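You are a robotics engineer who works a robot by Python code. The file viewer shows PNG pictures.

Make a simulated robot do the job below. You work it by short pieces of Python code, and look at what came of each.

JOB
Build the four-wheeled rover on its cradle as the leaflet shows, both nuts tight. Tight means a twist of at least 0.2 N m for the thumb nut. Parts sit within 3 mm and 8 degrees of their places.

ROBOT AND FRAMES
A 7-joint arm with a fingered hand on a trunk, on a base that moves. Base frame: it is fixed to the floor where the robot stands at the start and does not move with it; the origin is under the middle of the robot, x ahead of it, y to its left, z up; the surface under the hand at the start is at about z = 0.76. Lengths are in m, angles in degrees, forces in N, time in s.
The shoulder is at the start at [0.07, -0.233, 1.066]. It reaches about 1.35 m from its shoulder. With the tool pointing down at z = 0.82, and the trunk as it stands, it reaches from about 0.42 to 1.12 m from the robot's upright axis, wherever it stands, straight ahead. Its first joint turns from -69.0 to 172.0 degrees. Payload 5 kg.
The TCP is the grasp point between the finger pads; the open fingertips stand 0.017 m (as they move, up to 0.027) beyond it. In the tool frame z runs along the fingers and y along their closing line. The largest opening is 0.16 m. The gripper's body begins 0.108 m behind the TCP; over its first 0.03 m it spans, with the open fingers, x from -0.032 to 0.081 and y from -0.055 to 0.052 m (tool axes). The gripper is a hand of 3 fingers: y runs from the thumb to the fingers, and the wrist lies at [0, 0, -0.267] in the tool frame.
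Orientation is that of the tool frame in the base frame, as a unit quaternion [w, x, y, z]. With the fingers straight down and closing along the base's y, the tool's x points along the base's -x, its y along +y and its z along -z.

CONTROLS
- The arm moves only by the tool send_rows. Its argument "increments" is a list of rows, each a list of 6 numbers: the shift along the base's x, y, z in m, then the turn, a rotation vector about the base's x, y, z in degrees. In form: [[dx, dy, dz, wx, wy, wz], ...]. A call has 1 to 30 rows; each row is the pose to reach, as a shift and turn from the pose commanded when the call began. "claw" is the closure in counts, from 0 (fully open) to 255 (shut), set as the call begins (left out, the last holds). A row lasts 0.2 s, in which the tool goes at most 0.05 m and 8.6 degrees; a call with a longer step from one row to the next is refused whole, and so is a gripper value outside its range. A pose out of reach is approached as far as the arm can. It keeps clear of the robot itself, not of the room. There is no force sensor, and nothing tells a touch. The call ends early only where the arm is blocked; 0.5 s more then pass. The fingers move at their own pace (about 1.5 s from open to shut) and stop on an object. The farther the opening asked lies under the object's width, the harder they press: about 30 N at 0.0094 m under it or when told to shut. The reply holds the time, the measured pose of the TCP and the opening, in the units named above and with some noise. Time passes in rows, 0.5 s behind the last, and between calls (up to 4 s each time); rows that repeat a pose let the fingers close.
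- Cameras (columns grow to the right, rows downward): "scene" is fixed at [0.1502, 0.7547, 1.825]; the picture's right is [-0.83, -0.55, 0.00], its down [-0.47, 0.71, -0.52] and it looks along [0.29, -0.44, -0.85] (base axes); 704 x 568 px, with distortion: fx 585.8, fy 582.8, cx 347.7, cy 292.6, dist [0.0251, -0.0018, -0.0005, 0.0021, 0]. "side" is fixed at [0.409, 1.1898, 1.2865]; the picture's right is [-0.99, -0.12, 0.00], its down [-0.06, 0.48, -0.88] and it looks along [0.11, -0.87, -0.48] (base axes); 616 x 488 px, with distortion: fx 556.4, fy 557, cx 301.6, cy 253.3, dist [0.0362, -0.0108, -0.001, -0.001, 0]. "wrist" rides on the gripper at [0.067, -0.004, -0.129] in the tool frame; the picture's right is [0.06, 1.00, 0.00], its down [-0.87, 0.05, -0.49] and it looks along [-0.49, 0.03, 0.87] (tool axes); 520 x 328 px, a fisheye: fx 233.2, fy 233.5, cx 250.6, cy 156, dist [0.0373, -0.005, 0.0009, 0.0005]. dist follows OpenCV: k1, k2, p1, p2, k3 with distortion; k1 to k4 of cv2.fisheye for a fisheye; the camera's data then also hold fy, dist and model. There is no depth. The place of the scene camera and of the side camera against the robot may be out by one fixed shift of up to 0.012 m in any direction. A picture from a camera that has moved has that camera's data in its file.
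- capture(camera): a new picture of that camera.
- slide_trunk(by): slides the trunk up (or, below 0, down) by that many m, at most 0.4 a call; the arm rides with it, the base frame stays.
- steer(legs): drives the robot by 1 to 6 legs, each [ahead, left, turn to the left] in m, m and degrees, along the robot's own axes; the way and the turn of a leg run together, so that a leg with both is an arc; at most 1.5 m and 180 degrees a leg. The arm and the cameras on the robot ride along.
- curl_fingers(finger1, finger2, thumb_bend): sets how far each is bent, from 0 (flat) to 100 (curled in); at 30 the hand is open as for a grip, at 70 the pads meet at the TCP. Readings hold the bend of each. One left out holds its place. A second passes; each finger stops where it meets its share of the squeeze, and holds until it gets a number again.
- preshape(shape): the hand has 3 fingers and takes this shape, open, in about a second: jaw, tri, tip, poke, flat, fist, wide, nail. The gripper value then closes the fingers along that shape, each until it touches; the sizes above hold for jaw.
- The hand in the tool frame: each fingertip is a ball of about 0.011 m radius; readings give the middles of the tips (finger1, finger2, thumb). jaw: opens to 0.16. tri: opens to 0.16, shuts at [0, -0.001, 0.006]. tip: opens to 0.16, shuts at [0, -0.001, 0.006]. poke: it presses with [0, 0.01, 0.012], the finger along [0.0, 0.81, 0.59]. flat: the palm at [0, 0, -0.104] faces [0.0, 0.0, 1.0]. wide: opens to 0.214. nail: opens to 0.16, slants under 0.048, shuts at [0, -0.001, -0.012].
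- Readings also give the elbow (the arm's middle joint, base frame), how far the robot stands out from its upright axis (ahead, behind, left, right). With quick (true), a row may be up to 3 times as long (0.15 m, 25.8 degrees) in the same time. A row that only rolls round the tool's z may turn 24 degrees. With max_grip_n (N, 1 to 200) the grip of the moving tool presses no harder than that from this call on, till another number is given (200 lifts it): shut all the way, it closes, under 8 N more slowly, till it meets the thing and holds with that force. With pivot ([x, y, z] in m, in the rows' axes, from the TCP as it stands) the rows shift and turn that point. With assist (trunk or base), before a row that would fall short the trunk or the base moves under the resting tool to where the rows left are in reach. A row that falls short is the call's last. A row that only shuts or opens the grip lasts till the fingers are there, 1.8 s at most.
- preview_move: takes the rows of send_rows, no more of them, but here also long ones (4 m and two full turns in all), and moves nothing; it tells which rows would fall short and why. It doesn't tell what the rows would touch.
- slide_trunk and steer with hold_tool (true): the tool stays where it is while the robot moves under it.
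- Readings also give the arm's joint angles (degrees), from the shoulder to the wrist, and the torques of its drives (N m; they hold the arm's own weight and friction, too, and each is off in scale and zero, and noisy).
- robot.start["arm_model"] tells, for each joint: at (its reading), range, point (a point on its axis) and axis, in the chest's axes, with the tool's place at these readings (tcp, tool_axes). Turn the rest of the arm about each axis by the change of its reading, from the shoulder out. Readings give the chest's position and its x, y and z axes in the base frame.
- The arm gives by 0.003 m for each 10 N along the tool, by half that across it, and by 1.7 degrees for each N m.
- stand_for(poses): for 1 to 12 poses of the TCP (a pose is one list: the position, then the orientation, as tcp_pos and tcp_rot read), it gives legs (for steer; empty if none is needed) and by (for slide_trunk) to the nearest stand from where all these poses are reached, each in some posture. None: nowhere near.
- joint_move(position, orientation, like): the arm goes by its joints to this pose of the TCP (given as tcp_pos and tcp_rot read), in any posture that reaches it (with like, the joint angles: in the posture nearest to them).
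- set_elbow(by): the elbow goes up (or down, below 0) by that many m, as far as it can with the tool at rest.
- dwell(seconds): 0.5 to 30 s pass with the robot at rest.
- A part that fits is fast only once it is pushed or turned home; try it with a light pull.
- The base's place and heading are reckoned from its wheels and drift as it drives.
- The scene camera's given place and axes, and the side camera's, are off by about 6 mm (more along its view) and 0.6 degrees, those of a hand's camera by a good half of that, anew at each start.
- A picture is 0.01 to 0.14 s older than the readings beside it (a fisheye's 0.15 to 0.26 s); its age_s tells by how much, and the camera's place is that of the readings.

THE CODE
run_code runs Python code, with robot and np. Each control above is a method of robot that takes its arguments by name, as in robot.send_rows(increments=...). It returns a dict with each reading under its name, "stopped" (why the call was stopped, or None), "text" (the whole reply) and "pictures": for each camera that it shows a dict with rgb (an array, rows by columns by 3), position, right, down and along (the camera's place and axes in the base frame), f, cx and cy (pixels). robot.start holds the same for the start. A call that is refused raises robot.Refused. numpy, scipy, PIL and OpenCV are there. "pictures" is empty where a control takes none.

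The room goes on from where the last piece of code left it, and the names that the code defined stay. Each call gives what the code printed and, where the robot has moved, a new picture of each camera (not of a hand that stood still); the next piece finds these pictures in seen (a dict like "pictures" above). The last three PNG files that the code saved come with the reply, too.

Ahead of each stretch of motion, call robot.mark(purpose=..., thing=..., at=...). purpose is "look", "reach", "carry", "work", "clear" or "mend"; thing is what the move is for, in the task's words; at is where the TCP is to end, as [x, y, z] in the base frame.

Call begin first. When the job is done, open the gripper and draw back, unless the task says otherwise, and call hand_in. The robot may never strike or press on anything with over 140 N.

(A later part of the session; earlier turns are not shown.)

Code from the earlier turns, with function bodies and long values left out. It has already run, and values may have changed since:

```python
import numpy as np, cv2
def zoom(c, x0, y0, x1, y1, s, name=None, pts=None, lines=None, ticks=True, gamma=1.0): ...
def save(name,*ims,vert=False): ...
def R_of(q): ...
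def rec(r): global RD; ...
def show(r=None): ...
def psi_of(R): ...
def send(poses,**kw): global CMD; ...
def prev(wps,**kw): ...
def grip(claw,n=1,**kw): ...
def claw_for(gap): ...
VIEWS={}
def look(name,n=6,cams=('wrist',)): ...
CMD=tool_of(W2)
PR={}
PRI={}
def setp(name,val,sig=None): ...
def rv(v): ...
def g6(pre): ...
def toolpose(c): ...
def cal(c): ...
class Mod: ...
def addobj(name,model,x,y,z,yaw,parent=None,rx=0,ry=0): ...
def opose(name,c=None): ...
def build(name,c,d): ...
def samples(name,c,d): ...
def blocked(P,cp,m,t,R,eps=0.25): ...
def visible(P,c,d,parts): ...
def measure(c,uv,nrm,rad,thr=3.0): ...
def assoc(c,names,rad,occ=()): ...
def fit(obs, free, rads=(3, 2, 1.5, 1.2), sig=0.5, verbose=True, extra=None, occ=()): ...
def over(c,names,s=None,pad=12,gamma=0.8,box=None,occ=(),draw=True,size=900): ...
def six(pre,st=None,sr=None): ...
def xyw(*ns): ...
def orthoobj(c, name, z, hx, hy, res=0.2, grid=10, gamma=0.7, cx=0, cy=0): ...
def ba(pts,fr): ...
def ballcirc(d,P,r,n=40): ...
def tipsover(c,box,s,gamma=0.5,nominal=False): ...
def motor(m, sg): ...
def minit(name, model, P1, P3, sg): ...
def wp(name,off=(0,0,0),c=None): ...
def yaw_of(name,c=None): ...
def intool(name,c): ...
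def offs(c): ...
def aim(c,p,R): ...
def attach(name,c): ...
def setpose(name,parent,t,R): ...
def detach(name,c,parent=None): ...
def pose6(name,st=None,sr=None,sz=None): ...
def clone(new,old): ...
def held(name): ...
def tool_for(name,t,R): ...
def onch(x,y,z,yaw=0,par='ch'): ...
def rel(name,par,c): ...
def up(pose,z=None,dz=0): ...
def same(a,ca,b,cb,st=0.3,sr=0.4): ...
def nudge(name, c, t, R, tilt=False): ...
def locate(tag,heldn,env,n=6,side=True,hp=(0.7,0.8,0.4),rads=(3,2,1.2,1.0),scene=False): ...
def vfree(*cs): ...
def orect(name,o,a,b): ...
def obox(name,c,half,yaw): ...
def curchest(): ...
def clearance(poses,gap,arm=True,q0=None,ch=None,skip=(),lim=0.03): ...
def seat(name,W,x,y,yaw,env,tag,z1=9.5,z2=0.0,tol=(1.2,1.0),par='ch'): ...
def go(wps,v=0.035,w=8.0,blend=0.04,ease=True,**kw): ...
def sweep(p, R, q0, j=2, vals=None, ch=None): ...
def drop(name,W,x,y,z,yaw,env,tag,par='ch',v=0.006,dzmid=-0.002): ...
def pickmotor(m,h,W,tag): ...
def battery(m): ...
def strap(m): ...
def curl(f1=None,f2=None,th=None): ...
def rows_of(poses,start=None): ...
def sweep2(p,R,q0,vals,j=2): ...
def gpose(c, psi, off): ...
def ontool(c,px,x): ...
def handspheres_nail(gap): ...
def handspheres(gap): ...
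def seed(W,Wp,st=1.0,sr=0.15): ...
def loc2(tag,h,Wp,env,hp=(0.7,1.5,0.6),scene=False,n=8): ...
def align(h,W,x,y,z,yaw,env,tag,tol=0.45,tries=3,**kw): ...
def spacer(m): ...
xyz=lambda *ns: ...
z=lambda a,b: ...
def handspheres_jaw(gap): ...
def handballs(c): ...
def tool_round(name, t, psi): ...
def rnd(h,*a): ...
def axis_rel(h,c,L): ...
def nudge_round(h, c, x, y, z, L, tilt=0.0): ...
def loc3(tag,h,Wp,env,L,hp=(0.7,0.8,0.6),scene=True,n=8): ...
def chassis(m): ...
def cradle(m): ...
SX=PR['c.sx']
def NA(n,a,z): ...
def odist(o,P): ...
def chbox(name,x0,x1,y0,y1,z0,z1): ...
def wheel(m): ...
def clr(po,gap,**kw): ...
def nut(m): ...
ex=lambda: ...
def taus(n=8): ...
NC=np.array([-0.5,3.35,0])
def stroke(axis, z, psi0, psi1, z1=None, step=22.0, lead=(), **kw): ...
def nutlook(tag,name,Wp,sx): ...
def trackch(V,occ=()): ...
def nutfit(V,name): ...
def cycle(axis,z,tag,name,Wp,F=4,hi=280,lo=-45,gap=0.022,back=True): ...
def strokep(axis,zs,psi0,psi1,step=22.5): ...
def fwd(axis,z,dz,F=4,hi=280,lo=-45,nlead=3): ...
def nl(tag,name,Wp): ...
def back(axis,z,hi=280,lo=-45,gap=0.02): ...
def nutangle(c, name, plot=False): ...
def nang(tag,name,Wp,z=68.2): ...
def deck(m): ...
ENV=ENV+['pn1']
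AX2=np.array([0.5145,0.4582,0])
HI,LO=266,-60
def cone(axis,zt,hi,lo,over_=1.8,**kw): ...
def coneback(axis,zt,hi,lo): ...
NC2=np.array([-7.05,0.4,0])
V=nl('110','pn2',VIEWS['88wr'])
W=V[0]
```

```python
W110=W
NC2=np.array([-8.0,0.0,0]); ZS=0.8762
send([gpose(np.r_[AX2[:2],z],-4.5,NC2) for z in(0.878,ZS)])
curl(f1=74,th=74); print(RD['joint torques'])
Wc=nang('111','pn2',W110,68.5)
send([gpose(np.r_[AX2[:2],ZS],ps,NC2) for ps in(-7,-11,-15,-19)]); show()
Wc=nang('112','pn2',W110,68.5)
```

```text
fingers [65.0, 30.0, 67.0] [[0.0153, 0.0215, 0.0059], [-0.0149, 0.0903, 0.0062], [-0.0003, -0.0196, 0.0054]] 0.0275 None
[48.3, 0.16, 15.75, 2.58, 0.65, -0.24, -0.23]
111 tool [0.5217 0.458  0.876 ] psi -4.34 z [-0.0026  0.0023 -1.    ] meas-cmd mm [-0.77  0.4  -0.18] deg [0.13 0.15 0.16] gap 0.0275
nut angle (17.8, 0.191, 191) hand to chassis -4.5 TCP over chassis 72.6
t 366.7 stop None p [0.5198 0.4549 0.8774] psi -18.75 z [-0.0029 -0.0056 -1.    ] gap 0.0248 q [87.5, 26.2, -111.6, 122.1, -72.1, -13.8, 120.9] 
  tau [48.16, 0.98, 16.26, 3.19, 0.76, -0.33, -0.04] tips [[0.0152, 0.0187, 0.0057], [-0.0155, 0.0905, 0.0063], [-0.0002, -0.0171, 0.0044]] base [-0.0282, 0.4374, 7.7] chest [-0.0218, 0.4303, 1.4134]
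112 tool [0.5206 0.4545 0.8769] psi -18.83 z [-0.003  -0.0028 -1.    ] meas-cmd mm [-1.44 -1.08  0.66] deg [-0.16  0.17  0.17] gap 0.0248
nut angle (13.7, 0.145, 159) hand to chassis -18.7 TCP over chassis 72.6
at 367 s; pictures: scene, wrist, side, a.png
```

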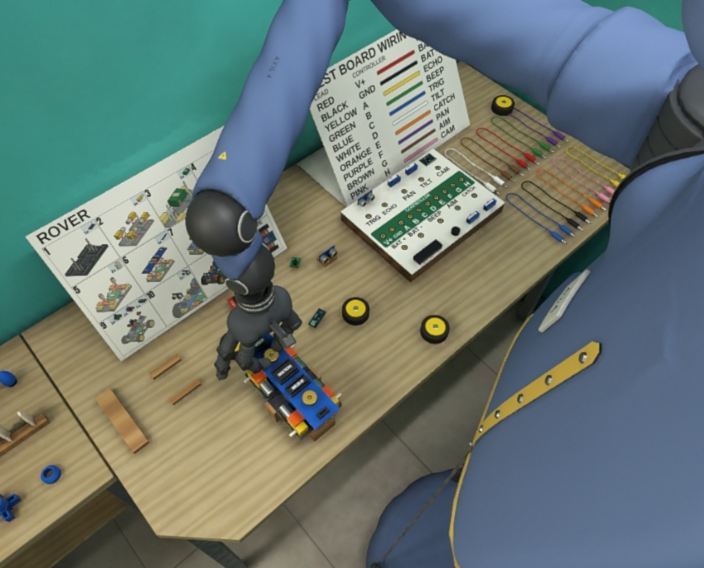

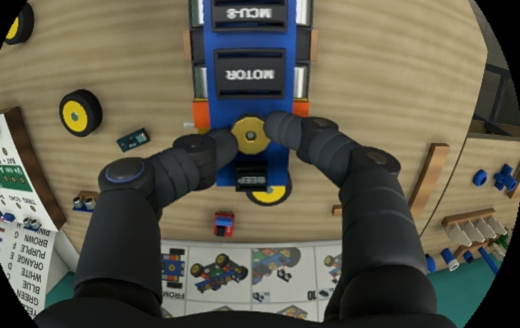

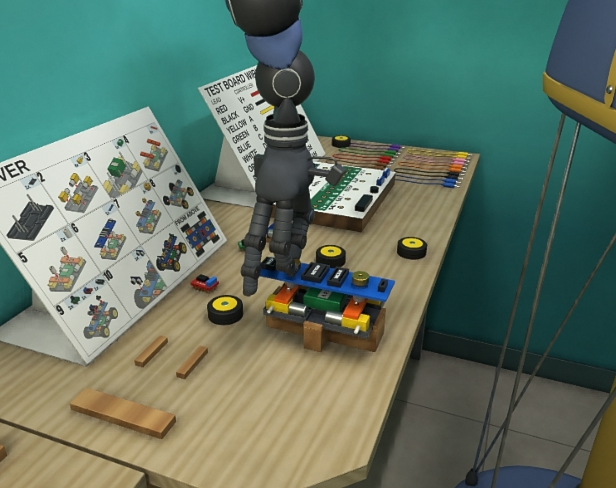

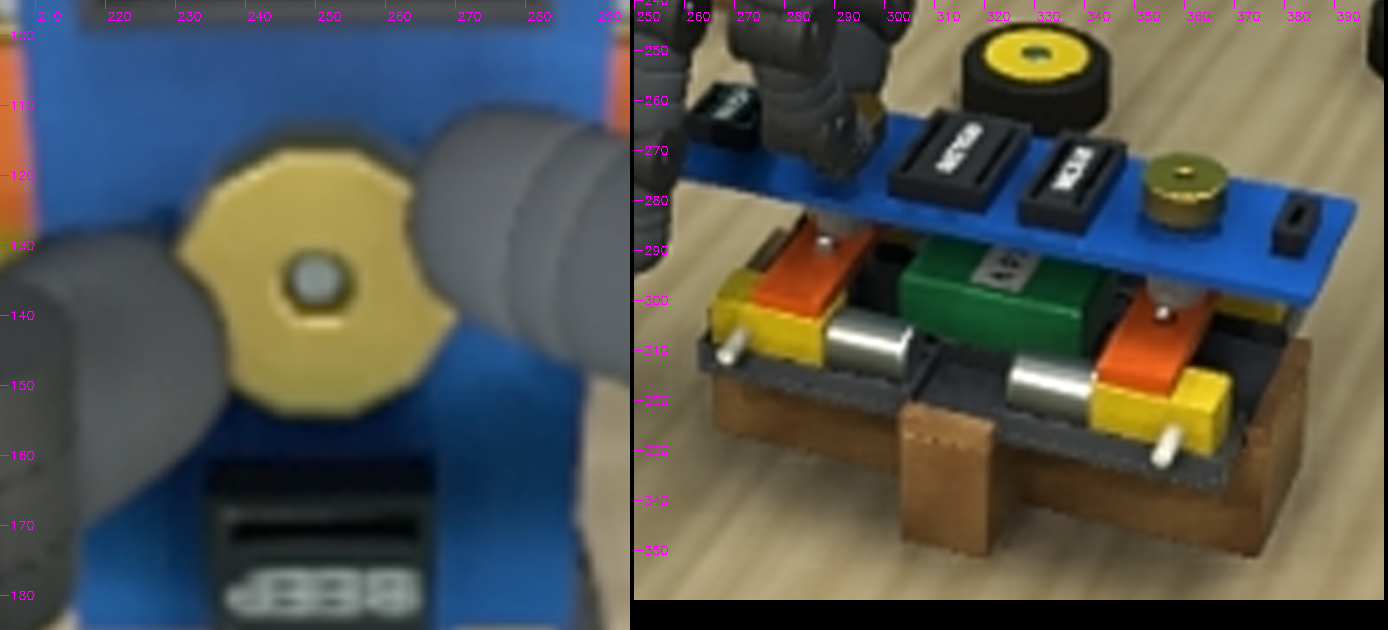

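```python
send([gpose(np.r_[AX2[:2],ZS],ps,NC2) for ps in(-22,-26,-29)]); show()
Wc=nang('113','pn2',W110,68.5)
```

```text
t 367.7 stop None p [0.5196 0.4539 0.878 ] psi -28.96 z [ 0.0019 -0.0005 -1.    ] gap 0.0251 q [89.9, 25.6, -114.7, 122.5, -69.0, -13.3, 131.4] 
  tau [46.79, -0.88, 15.5, 3.58, 0.93, -0.06, -0.14] tips [[0.0155, 0.0202, 0.0061], [-0.0155, 0.0905, 0.0063], [-0.0002, -0.0171, 0.0044]] base [-0.0282, 0.4374, 7.7] chest [-0.0216, 0.4304, 1.4132]
113 tool [0.5218 0.4541 0.8768] psi -28.96 z [ 0.0019  0.0017 -1.    ] meas-cmd mm [ 0.33 -0.24  0.57] deg [ 0.09 -0.11  0.04] gap 0.0251
nut angle (10.6, 0.155, 168) hand to chassis -28.4 TCP over chassis 73.1
at 368 s; pictures: scene, wrist, side, a.png
```

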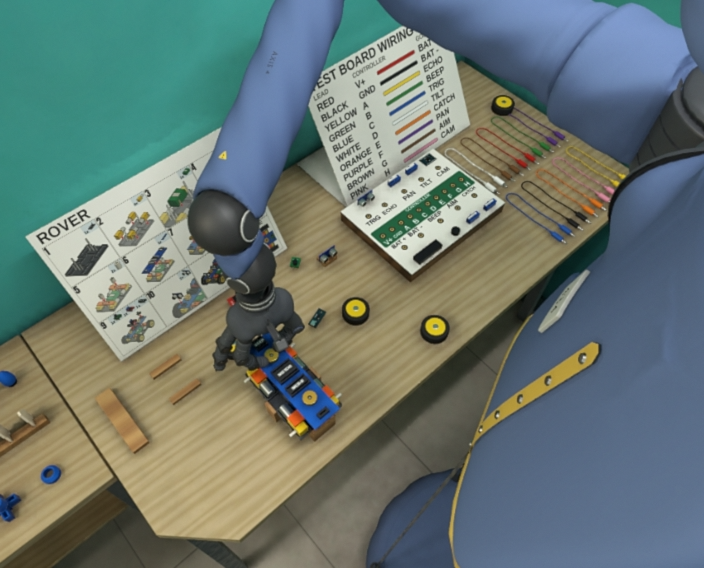

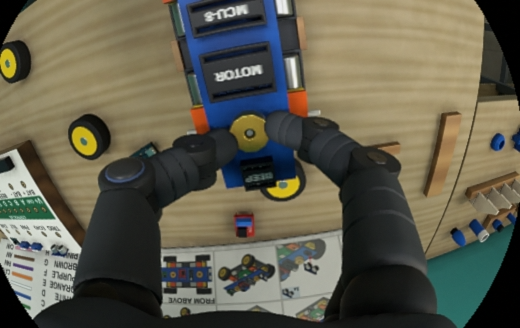

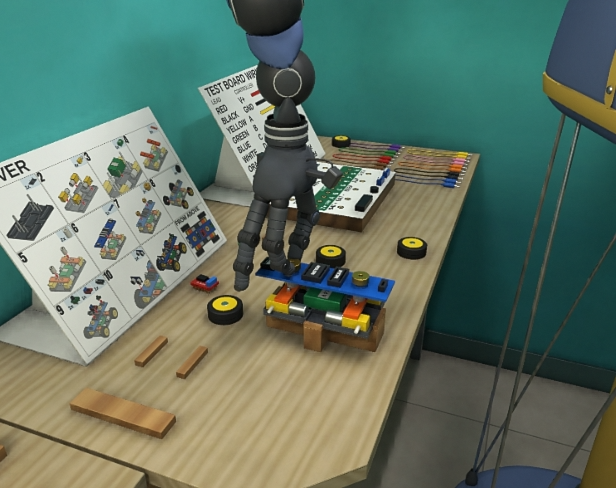

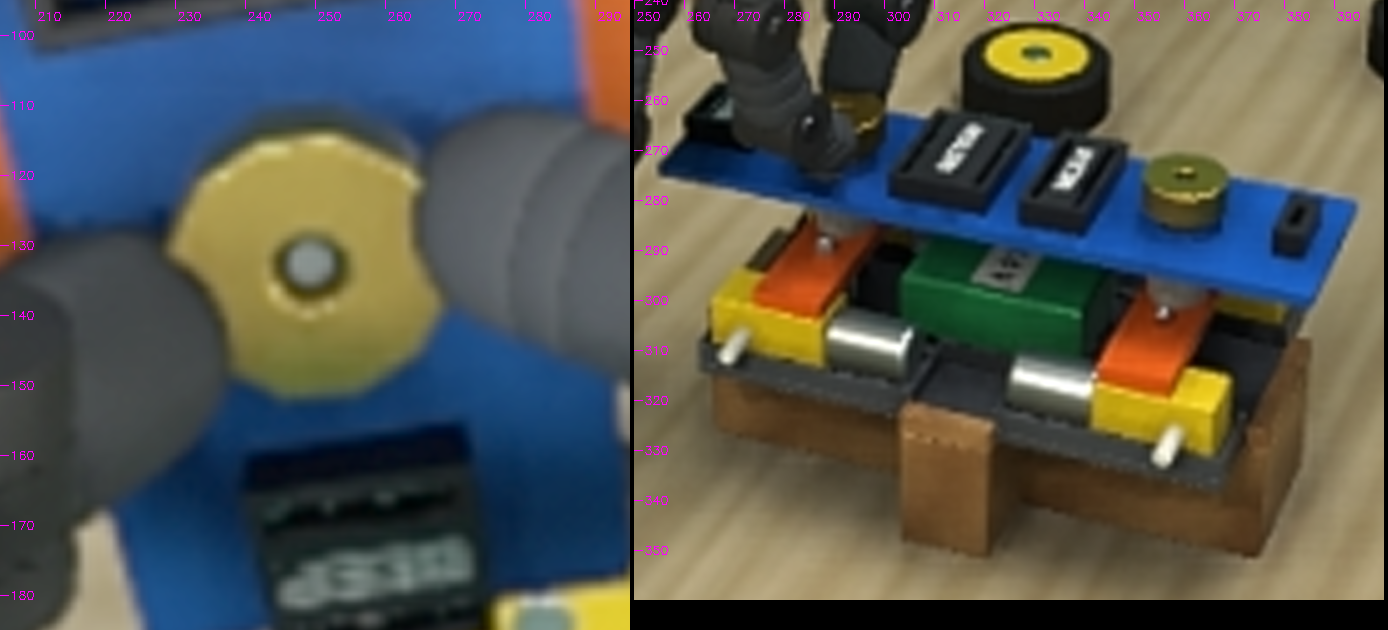

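```python
send([gpose(np.r_[AX2[:2],ZS-0.0004],-29,NC2)],max_grip_n=22)
curl(f1=80,th=80); print(RD['joint torques'])
send([gpose(np.r_[AX2[:2],ZS-0.0004],ps,NC2) for ps in(-32,-36,-40,-43)]); show()
Wc=nang('114','pn2',W110,68.5)
```

```text
fingers [65.0, 30.0, 69.0] [[0.0145, 0.0217, 0.006], [-0.0155, 0.0905, 0.0063], [0.0001, -0.0111, 0.002]] 0.0211 None
[46.44, -0.46, 15.84, 2.65, 1.58, -0.01, -0.15]
t 370.3 stop None p [0.5194 0.4506 0.8785] psi -43.18 z [ 0.0007  0.0019 -1.    ] gap 0.0186 q [89.5, 26.0, -113.9, 122.8, -69.8, -13.5, 145.5] 
  tau [46.17, -0.89, 15.99, 2.83, 1.4, -0.27, -0.18] tips [[0.0151, 0.0211, 0.0041], [-0.0155, 0.0905, 0.0063], [-0.0003, -0.0092, 0.0009]] base [-0.0282, 0.4374, 7.7] chest [-0.0217, 0.431, 1.4108]
114 tool [0.5203 0.4521 0.8773] psi -43.09 z [ 0.0015  0.0032 -1.    ] meas-cmd mm [-0.05 -0.63  1.55] deg [ 0.18 -0.09 -0.09] gap 0.0186
nut angle (8.8, 0.08, 81) hand to chassis -43.3 TCP over chassis 71.4
at 370 s; pictures: scene, wrist, side, a.png
```

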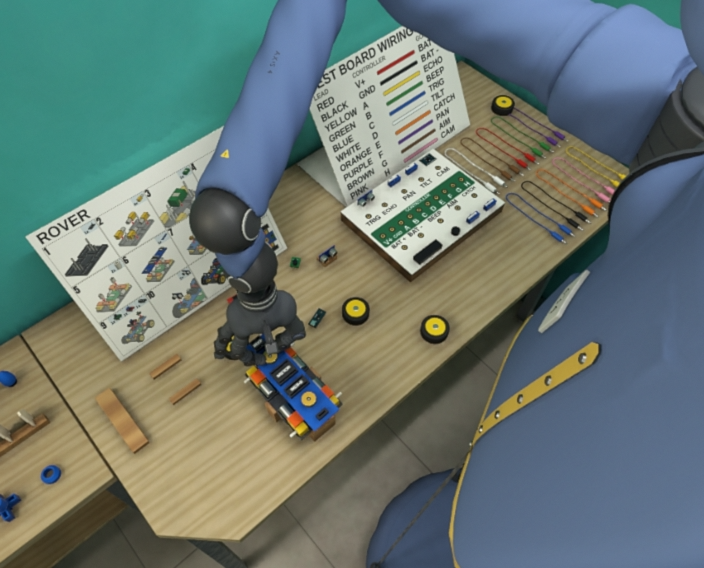

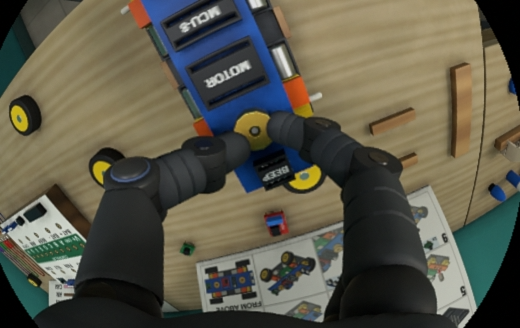

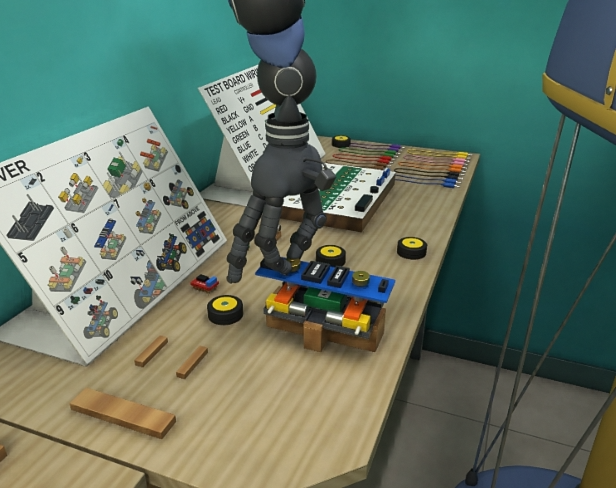

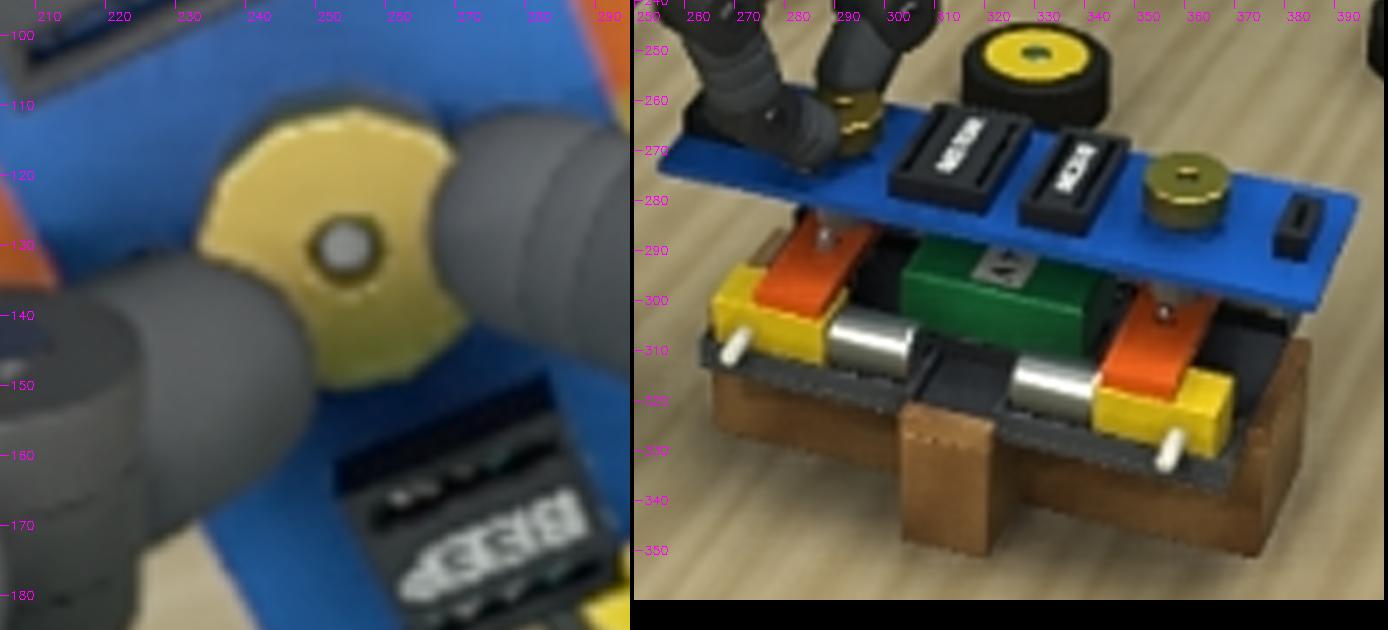

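```python
robot.mark(purpose='work',thing='second thumb nut',at=[0.522,0.457,0.876])
send([gpose(np.r_[AX2[:2],ZS+0.0012],-43,NC2)],max_grip_n=50)
curl(f1=62.5,th=62.5)
send([gpose(np.r_[AX2[:2],z],ps,NC2) for z,ps in((0.8775,-39),(0.8775,-31),(0.8775,-23),(0.8775,-15),(0.877,-9),(0.8764,-6),(0.8764,-6))]); show()
V=nl('115','pn2',W110); W=V[0]; print(nutangle(W,'pn2'))
save('a.png',over(W,['pn2','pd'],occ=ENV,box=(190,70,320,200),size=700,gamma=0.6),zoom(V[1],250,240,400,360,5))
```

```text
fingers [62.0, 30.0, 62.0] [[0.0148, 0.0268, 0.0066], [-0.0155, 0.0905, 0.0063], [0.0006, -0.0269, 0.0052]] 0.041 None
t 373.9 stop None p [0.5199 0.4561 0.8783] psi -5.96 z [-0.0042 -0.0038 -1.    ] gap 0.0422 q [90.7, 24.6, -116.1, 122.0, -67.7, -12.8, 108.6] 
  tau [47.99, 1.99, 14.28, 2.53, -0.13, -0.06, -0.18] tips [[0.0148, 0.0268, 0.0066], [-0.0155, 0.0905, 0.0063], [-0.0002, -0.0284, 0.0054]] base [-0.0282, 0.4374, 7.7] chest [-0.0219, 0.43, 1.4176]
115 tool [0.5221 0.458  0.877 ] psi -6.00 z [-0.0026 -0.0017 -1.    ] meas-cmd mm [-0.4   0.63  0.63] deg [-0.1   0.15  0.  ] gap 0.0422
115wr n488 med0.27 | 115si n886 med0.22 | 115sc n803 med0.28
ch.x 462.20(0.08), ch.y 473.07(0.09), ch.yaw -14.37(0.08), pd.x 0.12(0.10), pd.y -0.19(0.11), pd.yaw 0.26(0.08)
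115wr n69 med0.23 | 115si n17 med0.10 | 115sc n66 med0.25
pn2.x 53.66(0.15), pn2.y 0.33(0.07), pn2.z 68.34(0.35)
in tool [-7.56 -0.37 -5.56] TCP over chassis 73.90 offs [-0.63  2.29  1.11]
(25.2, 0.157, 240)
at 374 s; pictures: scene, wrist, side, a.png
```

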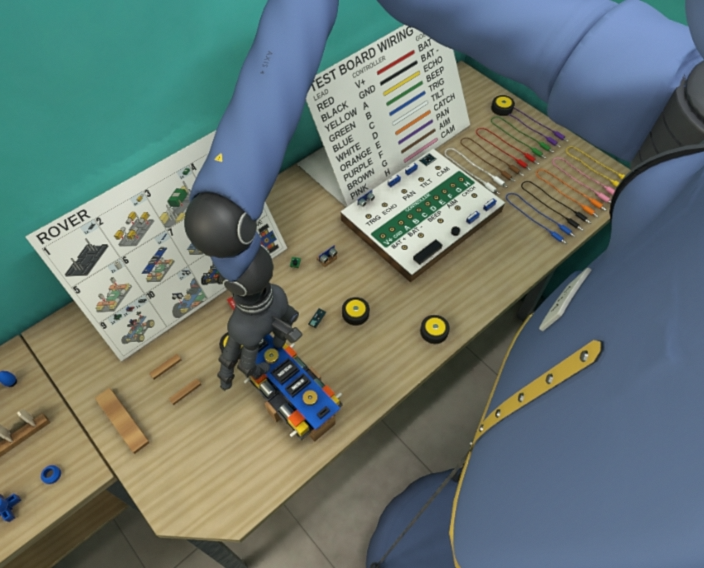

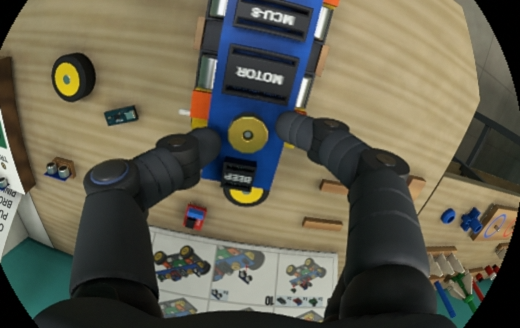

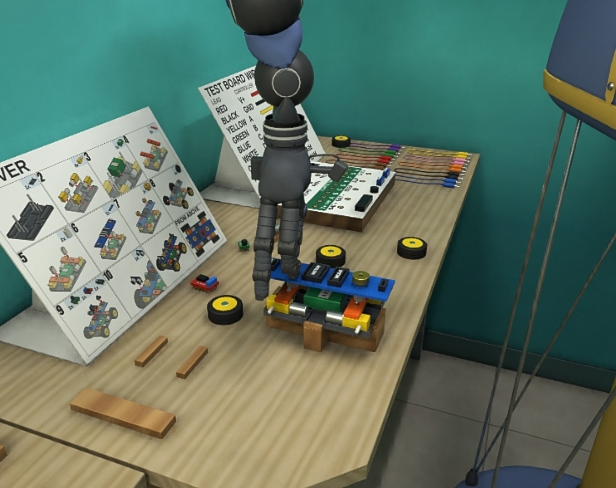

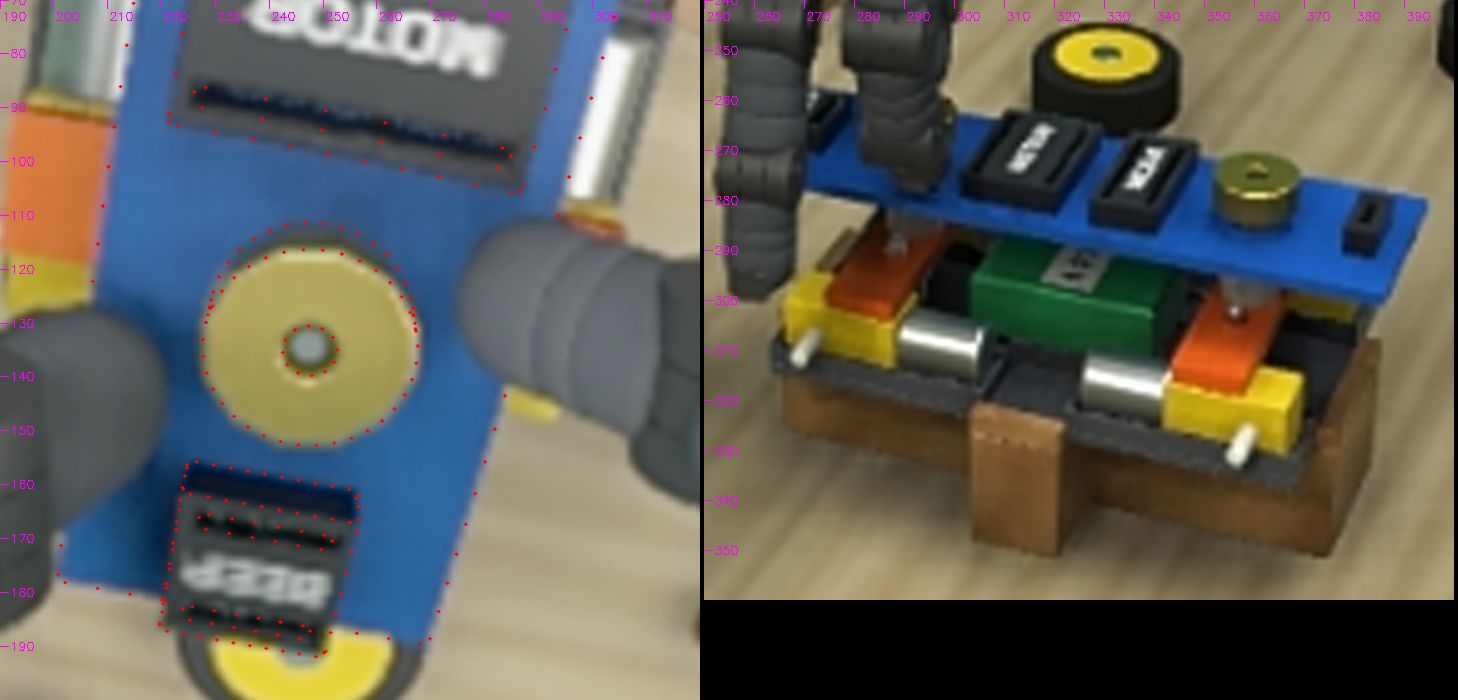

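```python
W115=W; ims=[]
for n in('110','111','112','113','114','115'):
    c=VIEWS[n+'wr']; clone('tmp','pn2'); PR['tmp.z']=68.4
    fit([(c,ENV)],vfree(c),rads=(3,2,1.2),verbose=False,occ=['pn2'])
    for k in 'xyz': PRI['tmp.'+k]=(PR['tmp.'+k],1.5 if k!='z' else 0.05)
    fit([(c,['tmp'])],xyz('tmp'),rads=(3,2,1.2),verbose=False)
    im=orthoobj(c,'tmp',0,17,17,res=0.07,grid=0,gamma=0.7); cv2.putText(im,n+' %s'%(nutangle(c,'tmp'),),(5,20),0,0.6,(255,255,255),1)
    for a in range(0,360,30): cv2.line(im,(int(243+190*np.cos(np.radians(a))),int(243-190*np.sin(np.radians(a)))),(int(243+215*np.cos(np.radians(a))),int(243-215*np.sin(np.radians(a)))),(255,0,0),1)
    ims.append(im); print(n,PR['tmp.x'],PR['tmp.y'])
save('a.png',*ims[:3]); save('b.png',*ims[3:])
```

```text
110 53.800741859828626 0.18484474375060092
111 53.940845260511935 0.19944895716646477
112 53.86873839417076 0.15967459198193715
113 53.94797524525815 0.10537189813304365
114 53.81184260916686 2.1799956638265883
115 53.72023338777903 0.3866785567087696
at 374 s; pictures: a.png, b.png
```

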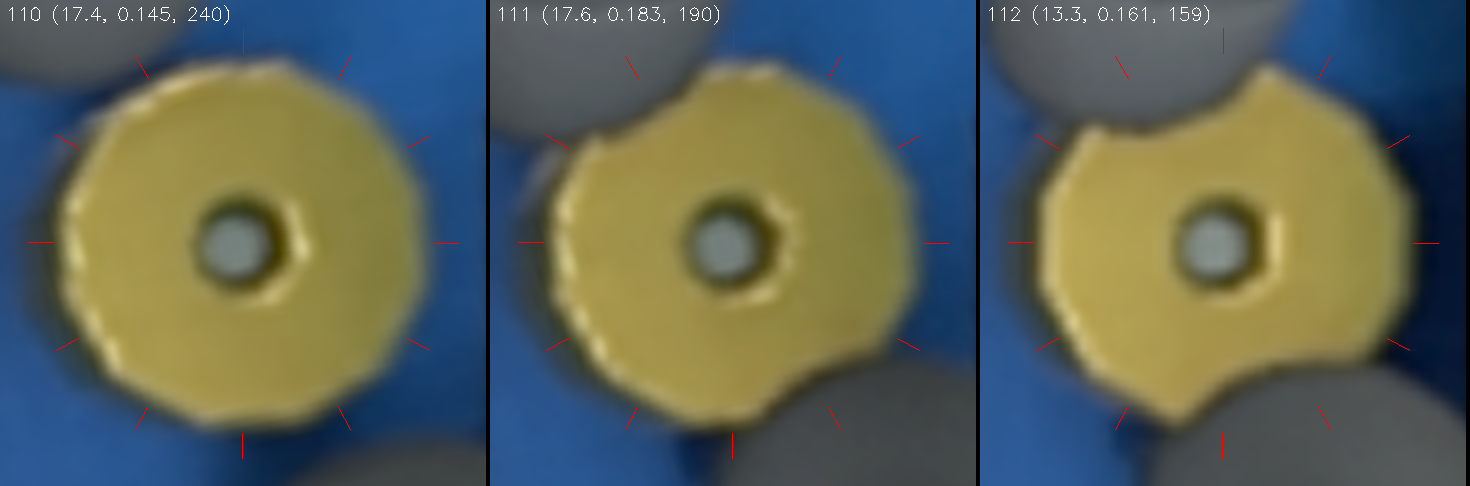

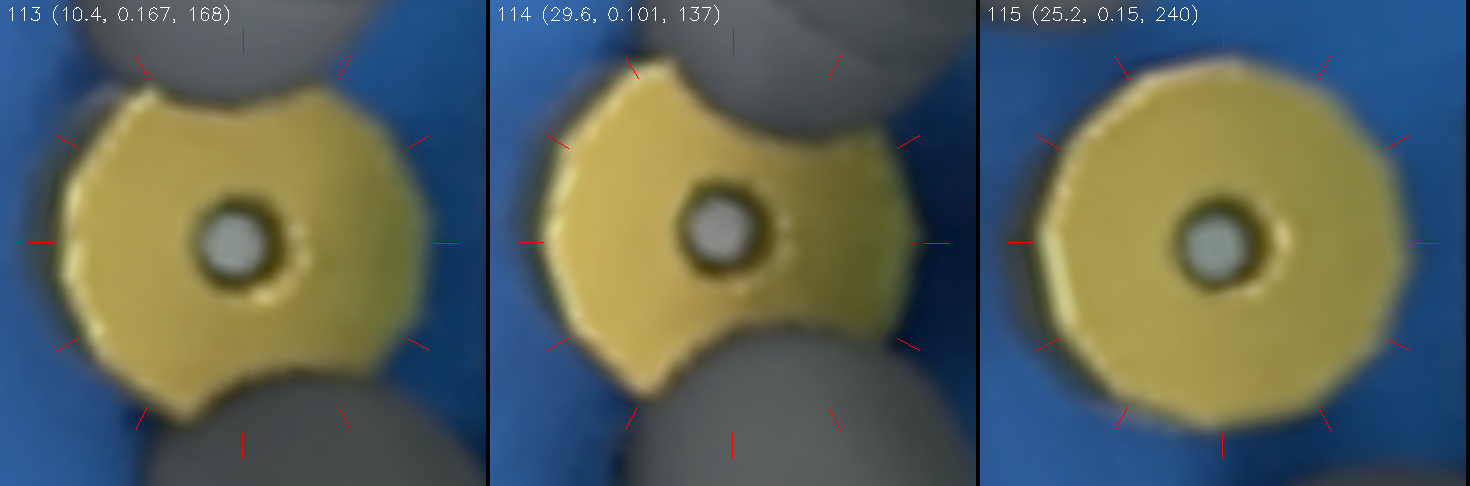

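```python
NC2=np.array([-8.0,-0.3,0]); ZS=0.8757
send([gpose(np.r_[AX2[:2],ZS],-6,NC2)],max_grip_n=34)
curl(f1=70,th=67.3); print(RD['joint torques'])
Wc=nang('116','pn2',W110,68.4)
send([gpose(np.r_[AX2[:2],ZS],ps,NC2) for ps in(-9,-14,-19,-24,-28,-30)]); show()
Wc=nang('117','pn2',W110,68.4)
```

```text
fingers [68.0, 30.0, 67.0] [[0.0151, 0.0127, 0.0075], [-0.0155, 0.0905, 0.0063], [-0.0008, -0.021, 0.0057]] 0.0209 None
[47.91, 4.04, 12.21, 3.12, -1.99, 0.0, -0.2]
116 tool [0.5228 0.4591 0.8762] psi -6.21 z [-0.0032  0.001  -1.    ] meas-cmd mm [0.27 1.44 0.48] deg [ 0.06  0.19 -0.21] gap 0.0209
nut angle (18.4, 0.118, 150) hand to chassis -5.9 TCP over chassis 72.7
t 377.7 stop None p [0.518  0.454  0.8778] psi -30.13 z [-0.0053  0.0035 -1.    ] gap 0.0208 q [89.6, 25.6, -114.6, 122.3, -68.9, -13.2, 132.3] 
  tau [48.36, 4.0, 12.22, 2.32, -2.02, -0.07, -0.17] tips [[0.0151, 0.0128, 0.0073], [-0.0155, 0.0905, 0.0063], [0.0004, -0.02, 0.0043]] base [-0.0282, 0.4374, 7.7] chest [-0.0209, 0.4298, 1.4146]
117 tool [0.5197 0.4549 0.8761] psi -30.12 z [-0.0055  0.0025 -1.    ] meas-cmd mm [-1.89  0.4   0.4 ] deg [ 0.14  0.31 -0.12] gap 0.0208
nut angle (6.4, 0.153, 147) hand to chassis -29.6 TCP over chassis 72.4
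at 378 s; pictures: scene, wrist, side, a.png
```

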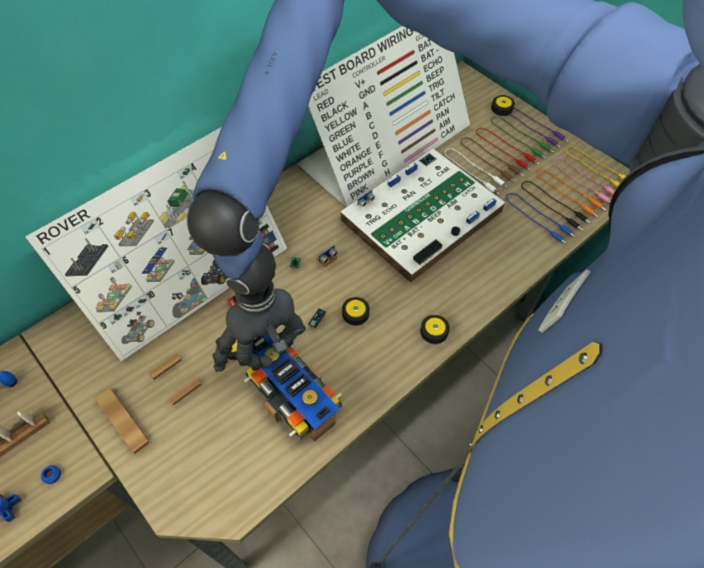

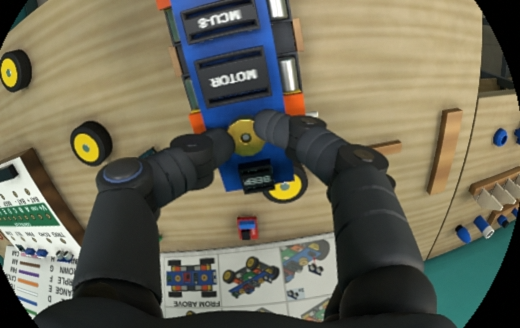

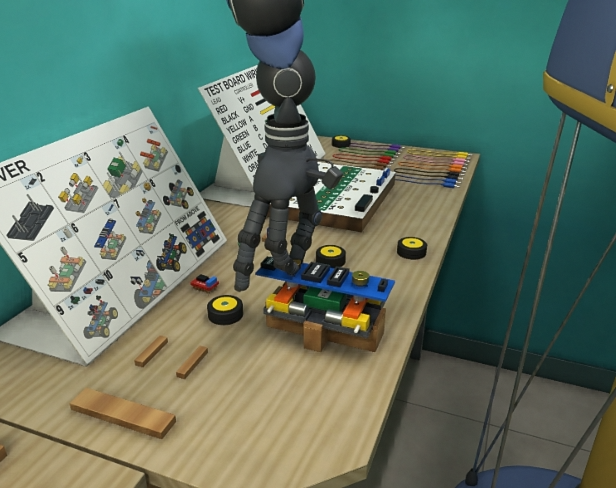

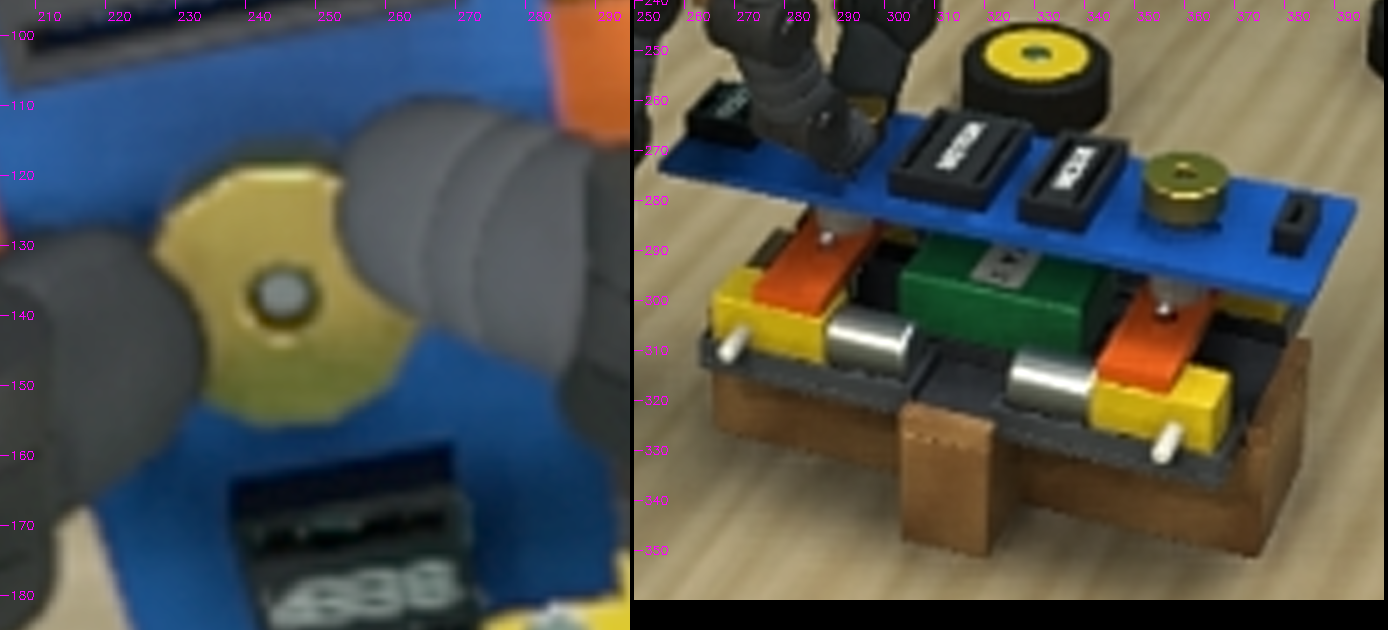

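```python
curl(f1=62.5,th=62.5)
go([up(CMD,0.8865)],v=0.01)
send([gpose(np.r_[AX2[:2],0.8865],ps,nc) for ps,nc in((-28,NC2*0.9+NC*0.1),(-24,NC2*0.7+NC*0.3),(-20,NC2*0.4+NC*0.6),(-17,NC2*0.15+NC*0.85),(-15.5,NC),(-15.5,NC))],claw=claw_for(0.0235),max_grip_n=26); show()
go([gpose(np.r_[AX2[:2],0.8777],-15.5,NC)],v=0.004); show()
V=nl('118','pn2',W110); W=V[0]; print(nutangle(W,'pn2'))
save('a.png',over(W,['pn2','pd'],occ=ENV,box=(190,80,320,210),size=700,gamma=0.6),zoom(V[1],250,240,400,360,5))
```

```text
fingers [62.0, 30.0, 62.0] [[0.0153, 0.0277, 0.0073], [-0.0155, 0.0905, 0.0063], [-0.0002, -0.0285, 0.0062]] 0.0428 None
t 381.3 stop None p [0.512  0.4543 0.8887] psi -15.51 z [-0.0065 -0.0032 -1.    ] gap 0.0332 q [91.1, 25.2, -115.1, 123.7, -68.8, -12.4, 119.4] 
  tau [46.8, 1.44, 14.0, 2.27, -0.23, -0.13, -0.1] tips [[0.0151, 0.0225, 0.006], [-0.0151, 0.0426, 0.0073], [0.0007, -0.0245, 0.0052]] base [-0.0282, 0.4374, 7.7] chest [-0.022, 0.4298, 1.4162]
t 382.4 stop None p [0.5133 0.4545 0.8793] psi -15.51 z [-0.0065 -0.0032 -1.    ] gap 0.0244 q [90.3, 25.2, -115.4, 123.1, -68.5, -13.1, 118.8] 
  tau [47.21, 1.81, 13.96, 3.39, -0.14, -0.18, -0.24] tips [[0.0157, 0.0227, 0.0059], [-0.0146, 0.0234, 0.0068], [0.0007, -0.0245, 0.0052]] base [-0.0282, 0.4374, 7.7] chest [-0.022, 0.4298, 1.4162]
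118 tool [0.5143 0.4543 0.8795] psi -15.52 z [-0.0058 -0.0012 -1.    ] meas-cmd mm [ 0.18 -0.51  1.83] deg [-0.07  0.33 -0.02] gap 0.0244
118wr n380 med0.32 | 118si n873 med0.22 | 118sc n786 med0.27
ch.x 462.37(0.09), ch.y 472.57(0.09), ch.yaw -15.12(0.08), pd.x 0.05(0.11), pd.y 0.03(0.12), pd.yaw 0.29(0.10)
118wr n70 med0.48 | 118si n9 med0.51 | 118sc n49 med0.46
pn2.x 53.67(0.23), pn2.y -0.03(0.09), pn2.z 65.70(0.45)
in tool [  0.37   2.72 -10.54] TCP over chassis 76.26 offs [-0.93  1.2   2.17]
(3.2, 0.125, 240)
at 382 s; pictures: scene, wrist, side, a.png
```

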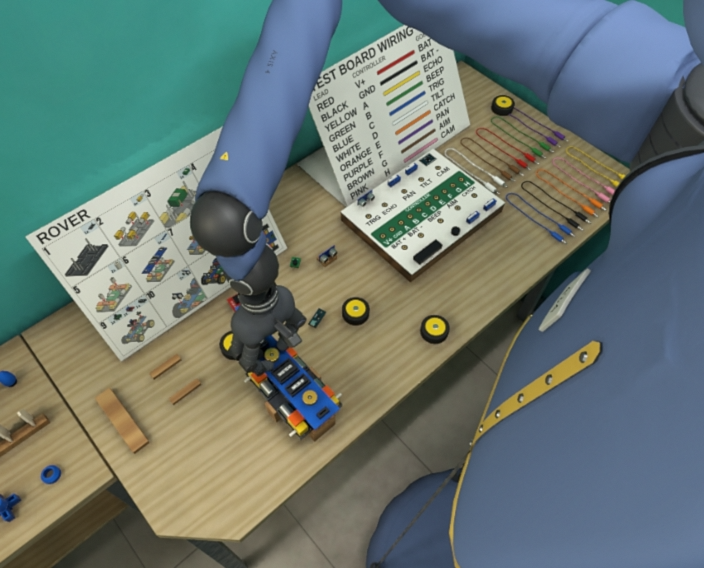

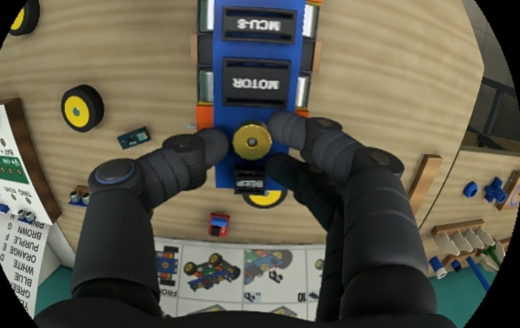

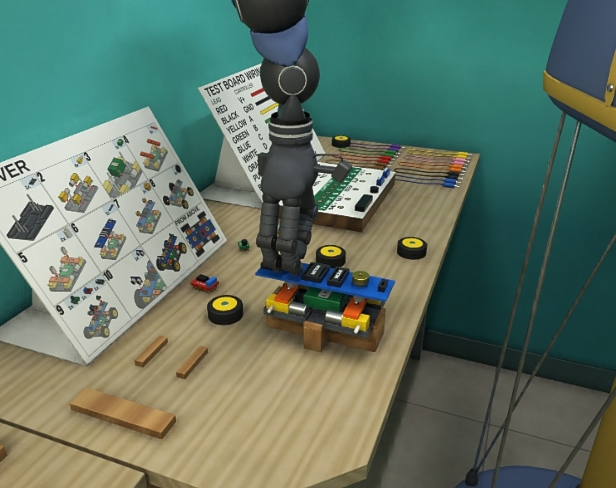

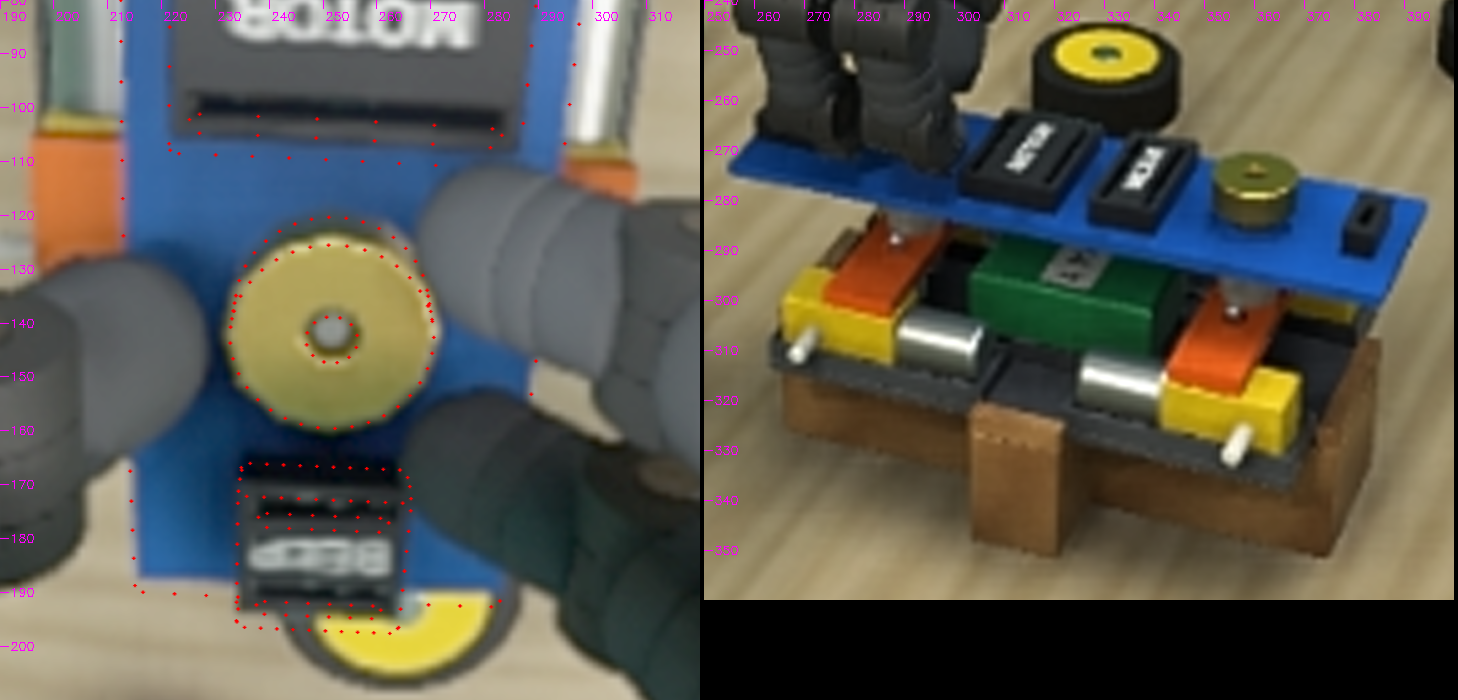

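```python
W118=W; PR['pn2.z']=68.4; PR['pn2.x']=SX; PR['pn2.y']=0
PR['v118wr.x']+=2.0
fit([(W,ENV+['pn2'])],vfree(W),rads=(4,3,2,1.2),verbose=2)
trackch(V,['pn2']); 
print(intool('pn2',W)[0],toolpose(W)[0][2]*1e3-PR['ch.z'],nutangle(W,'pn2'))
save('a.png',over(W,['pn2','pd'],occ=ENV,box=(190,80,320,210),size=700,gamma=0.6))
```

```text
118wr n544 med0.29
v118wr.x 0.62(0.07), v118wr.y 1.25(0.05), v118wr.z 0.79(0.14), v118wr.rx -0.09(0.07), v118wr.ry -0.02(0.08), v118wr.rz -0.12(0.05)
118wr n477 med0.31 | 118si n871 med0.23 | 118sc n789 med0.28
ch.x 462.41(0.08), ch.y 472.54(0.09), ch.yaw -15.10(0.08), pd.x -0.07(0.10), pd.y 0.05(0.11), pd.yaw 0.28(0.09)
[-1.1081  2.7409 -8.3161] 76.72333431527727 (3.2, 0.132, 240)
at 382 s; pictures: a.png
```

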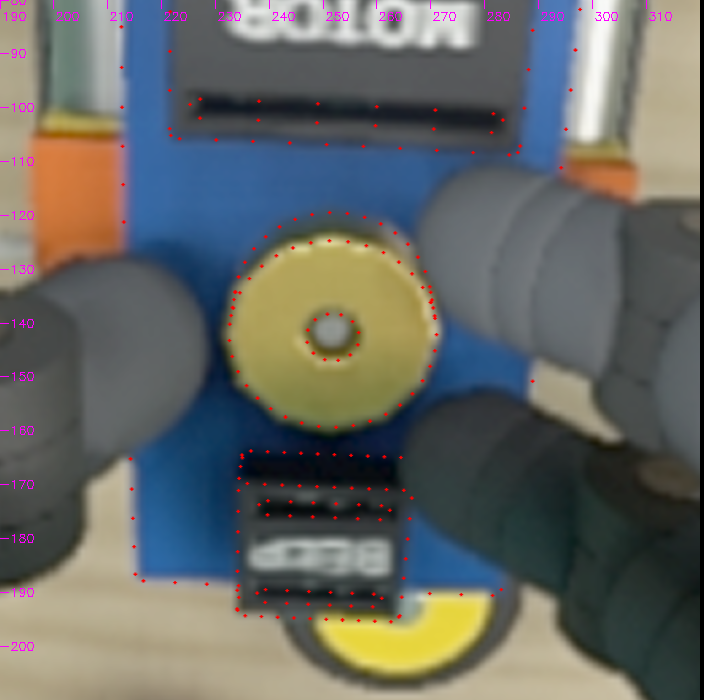

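```python
ZS=0.8754
send([gpose(np.r_[AX2[:2],ZS],-15.5,NC)]*1)
send([gpose(np.r_[AX2[:2],ZS],-15.5,NC)]*3,claw=claw_for(0.008),max_grip_n=26); show()
Wc=nang('119','pn2',W118,68.4)
send([gpose(np.r_[AX2[:2],ZS],ps,NC) for ps in(-19,-24,-28.5)]); show()
Wc=nang('120','pn2',W118,68.4)
```

```text
t 384.6 stop None p [0.5117 0.4539 0.8791] psi -15.63 z [-0.0048 -0.0054 -1.    ] gap 0.01 q [90.2, 25.0, -115.4, 123.0, -68.6, -13.2, 119.0] 
  tau [44.02, 1.44, 11.38, 2.81, 0.42, -0.04, -0.27] tips [[0.0153, 0.0145, 0.0055], [-0.0152, 0.0129, 0.0057], [0.0003, -0.0134, 0.0037]] base [-0.0282, 0.4374, 7.7] chest [-0.0222, 0.4303, 1.4141]
119 tool [0.5125 0.4554 0.8788] psi -15.60 z [-0.0044 -0.0025 -1.    ] meas-cmd mm [-1.55  0.53  3.45] deg [-0.14  0.25 -0.1 ] gap 0.01
nut angle (4.5, 0.159, 81) hand to chassis -16.0 TCP over chassis 74.7
t 385.7 stop None p [0.5111 0.4545 0.8787] psi -28.35 z [-0.0044 -0.0092 -0.9999] gap 0.01 q [89.3, 24.9, -114.9, 122.8, -69.4, -13.8, 131.8] 
  tau [44.83, 1.56, 12.15, 2.36, -0.08, -0.24, -0.24] tips [[0.0153, 0.0145, 0.0055], [-0.0151, 0.0137, 0.0063], [0.0003, -0.0134, 0.0037]] base [-0.0282, 0.4374, 7.7] chest [-0.0225, 0.4298, 1.4181]
120 tool [0.5129 0.454  0.8779] psi -28.33 z [-0.0012 -0.0085 -1.    ] meas-cmd mm [-0.4  -0.98  2.47] deg [-0.49  0.07  0.17] gap 0.01
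nut angle (1.9, 0.211, 85) hand to chassis -28.7 TCP over chassis 74.7
at 386 s; pictures: scene, wrist, side, a.png
```

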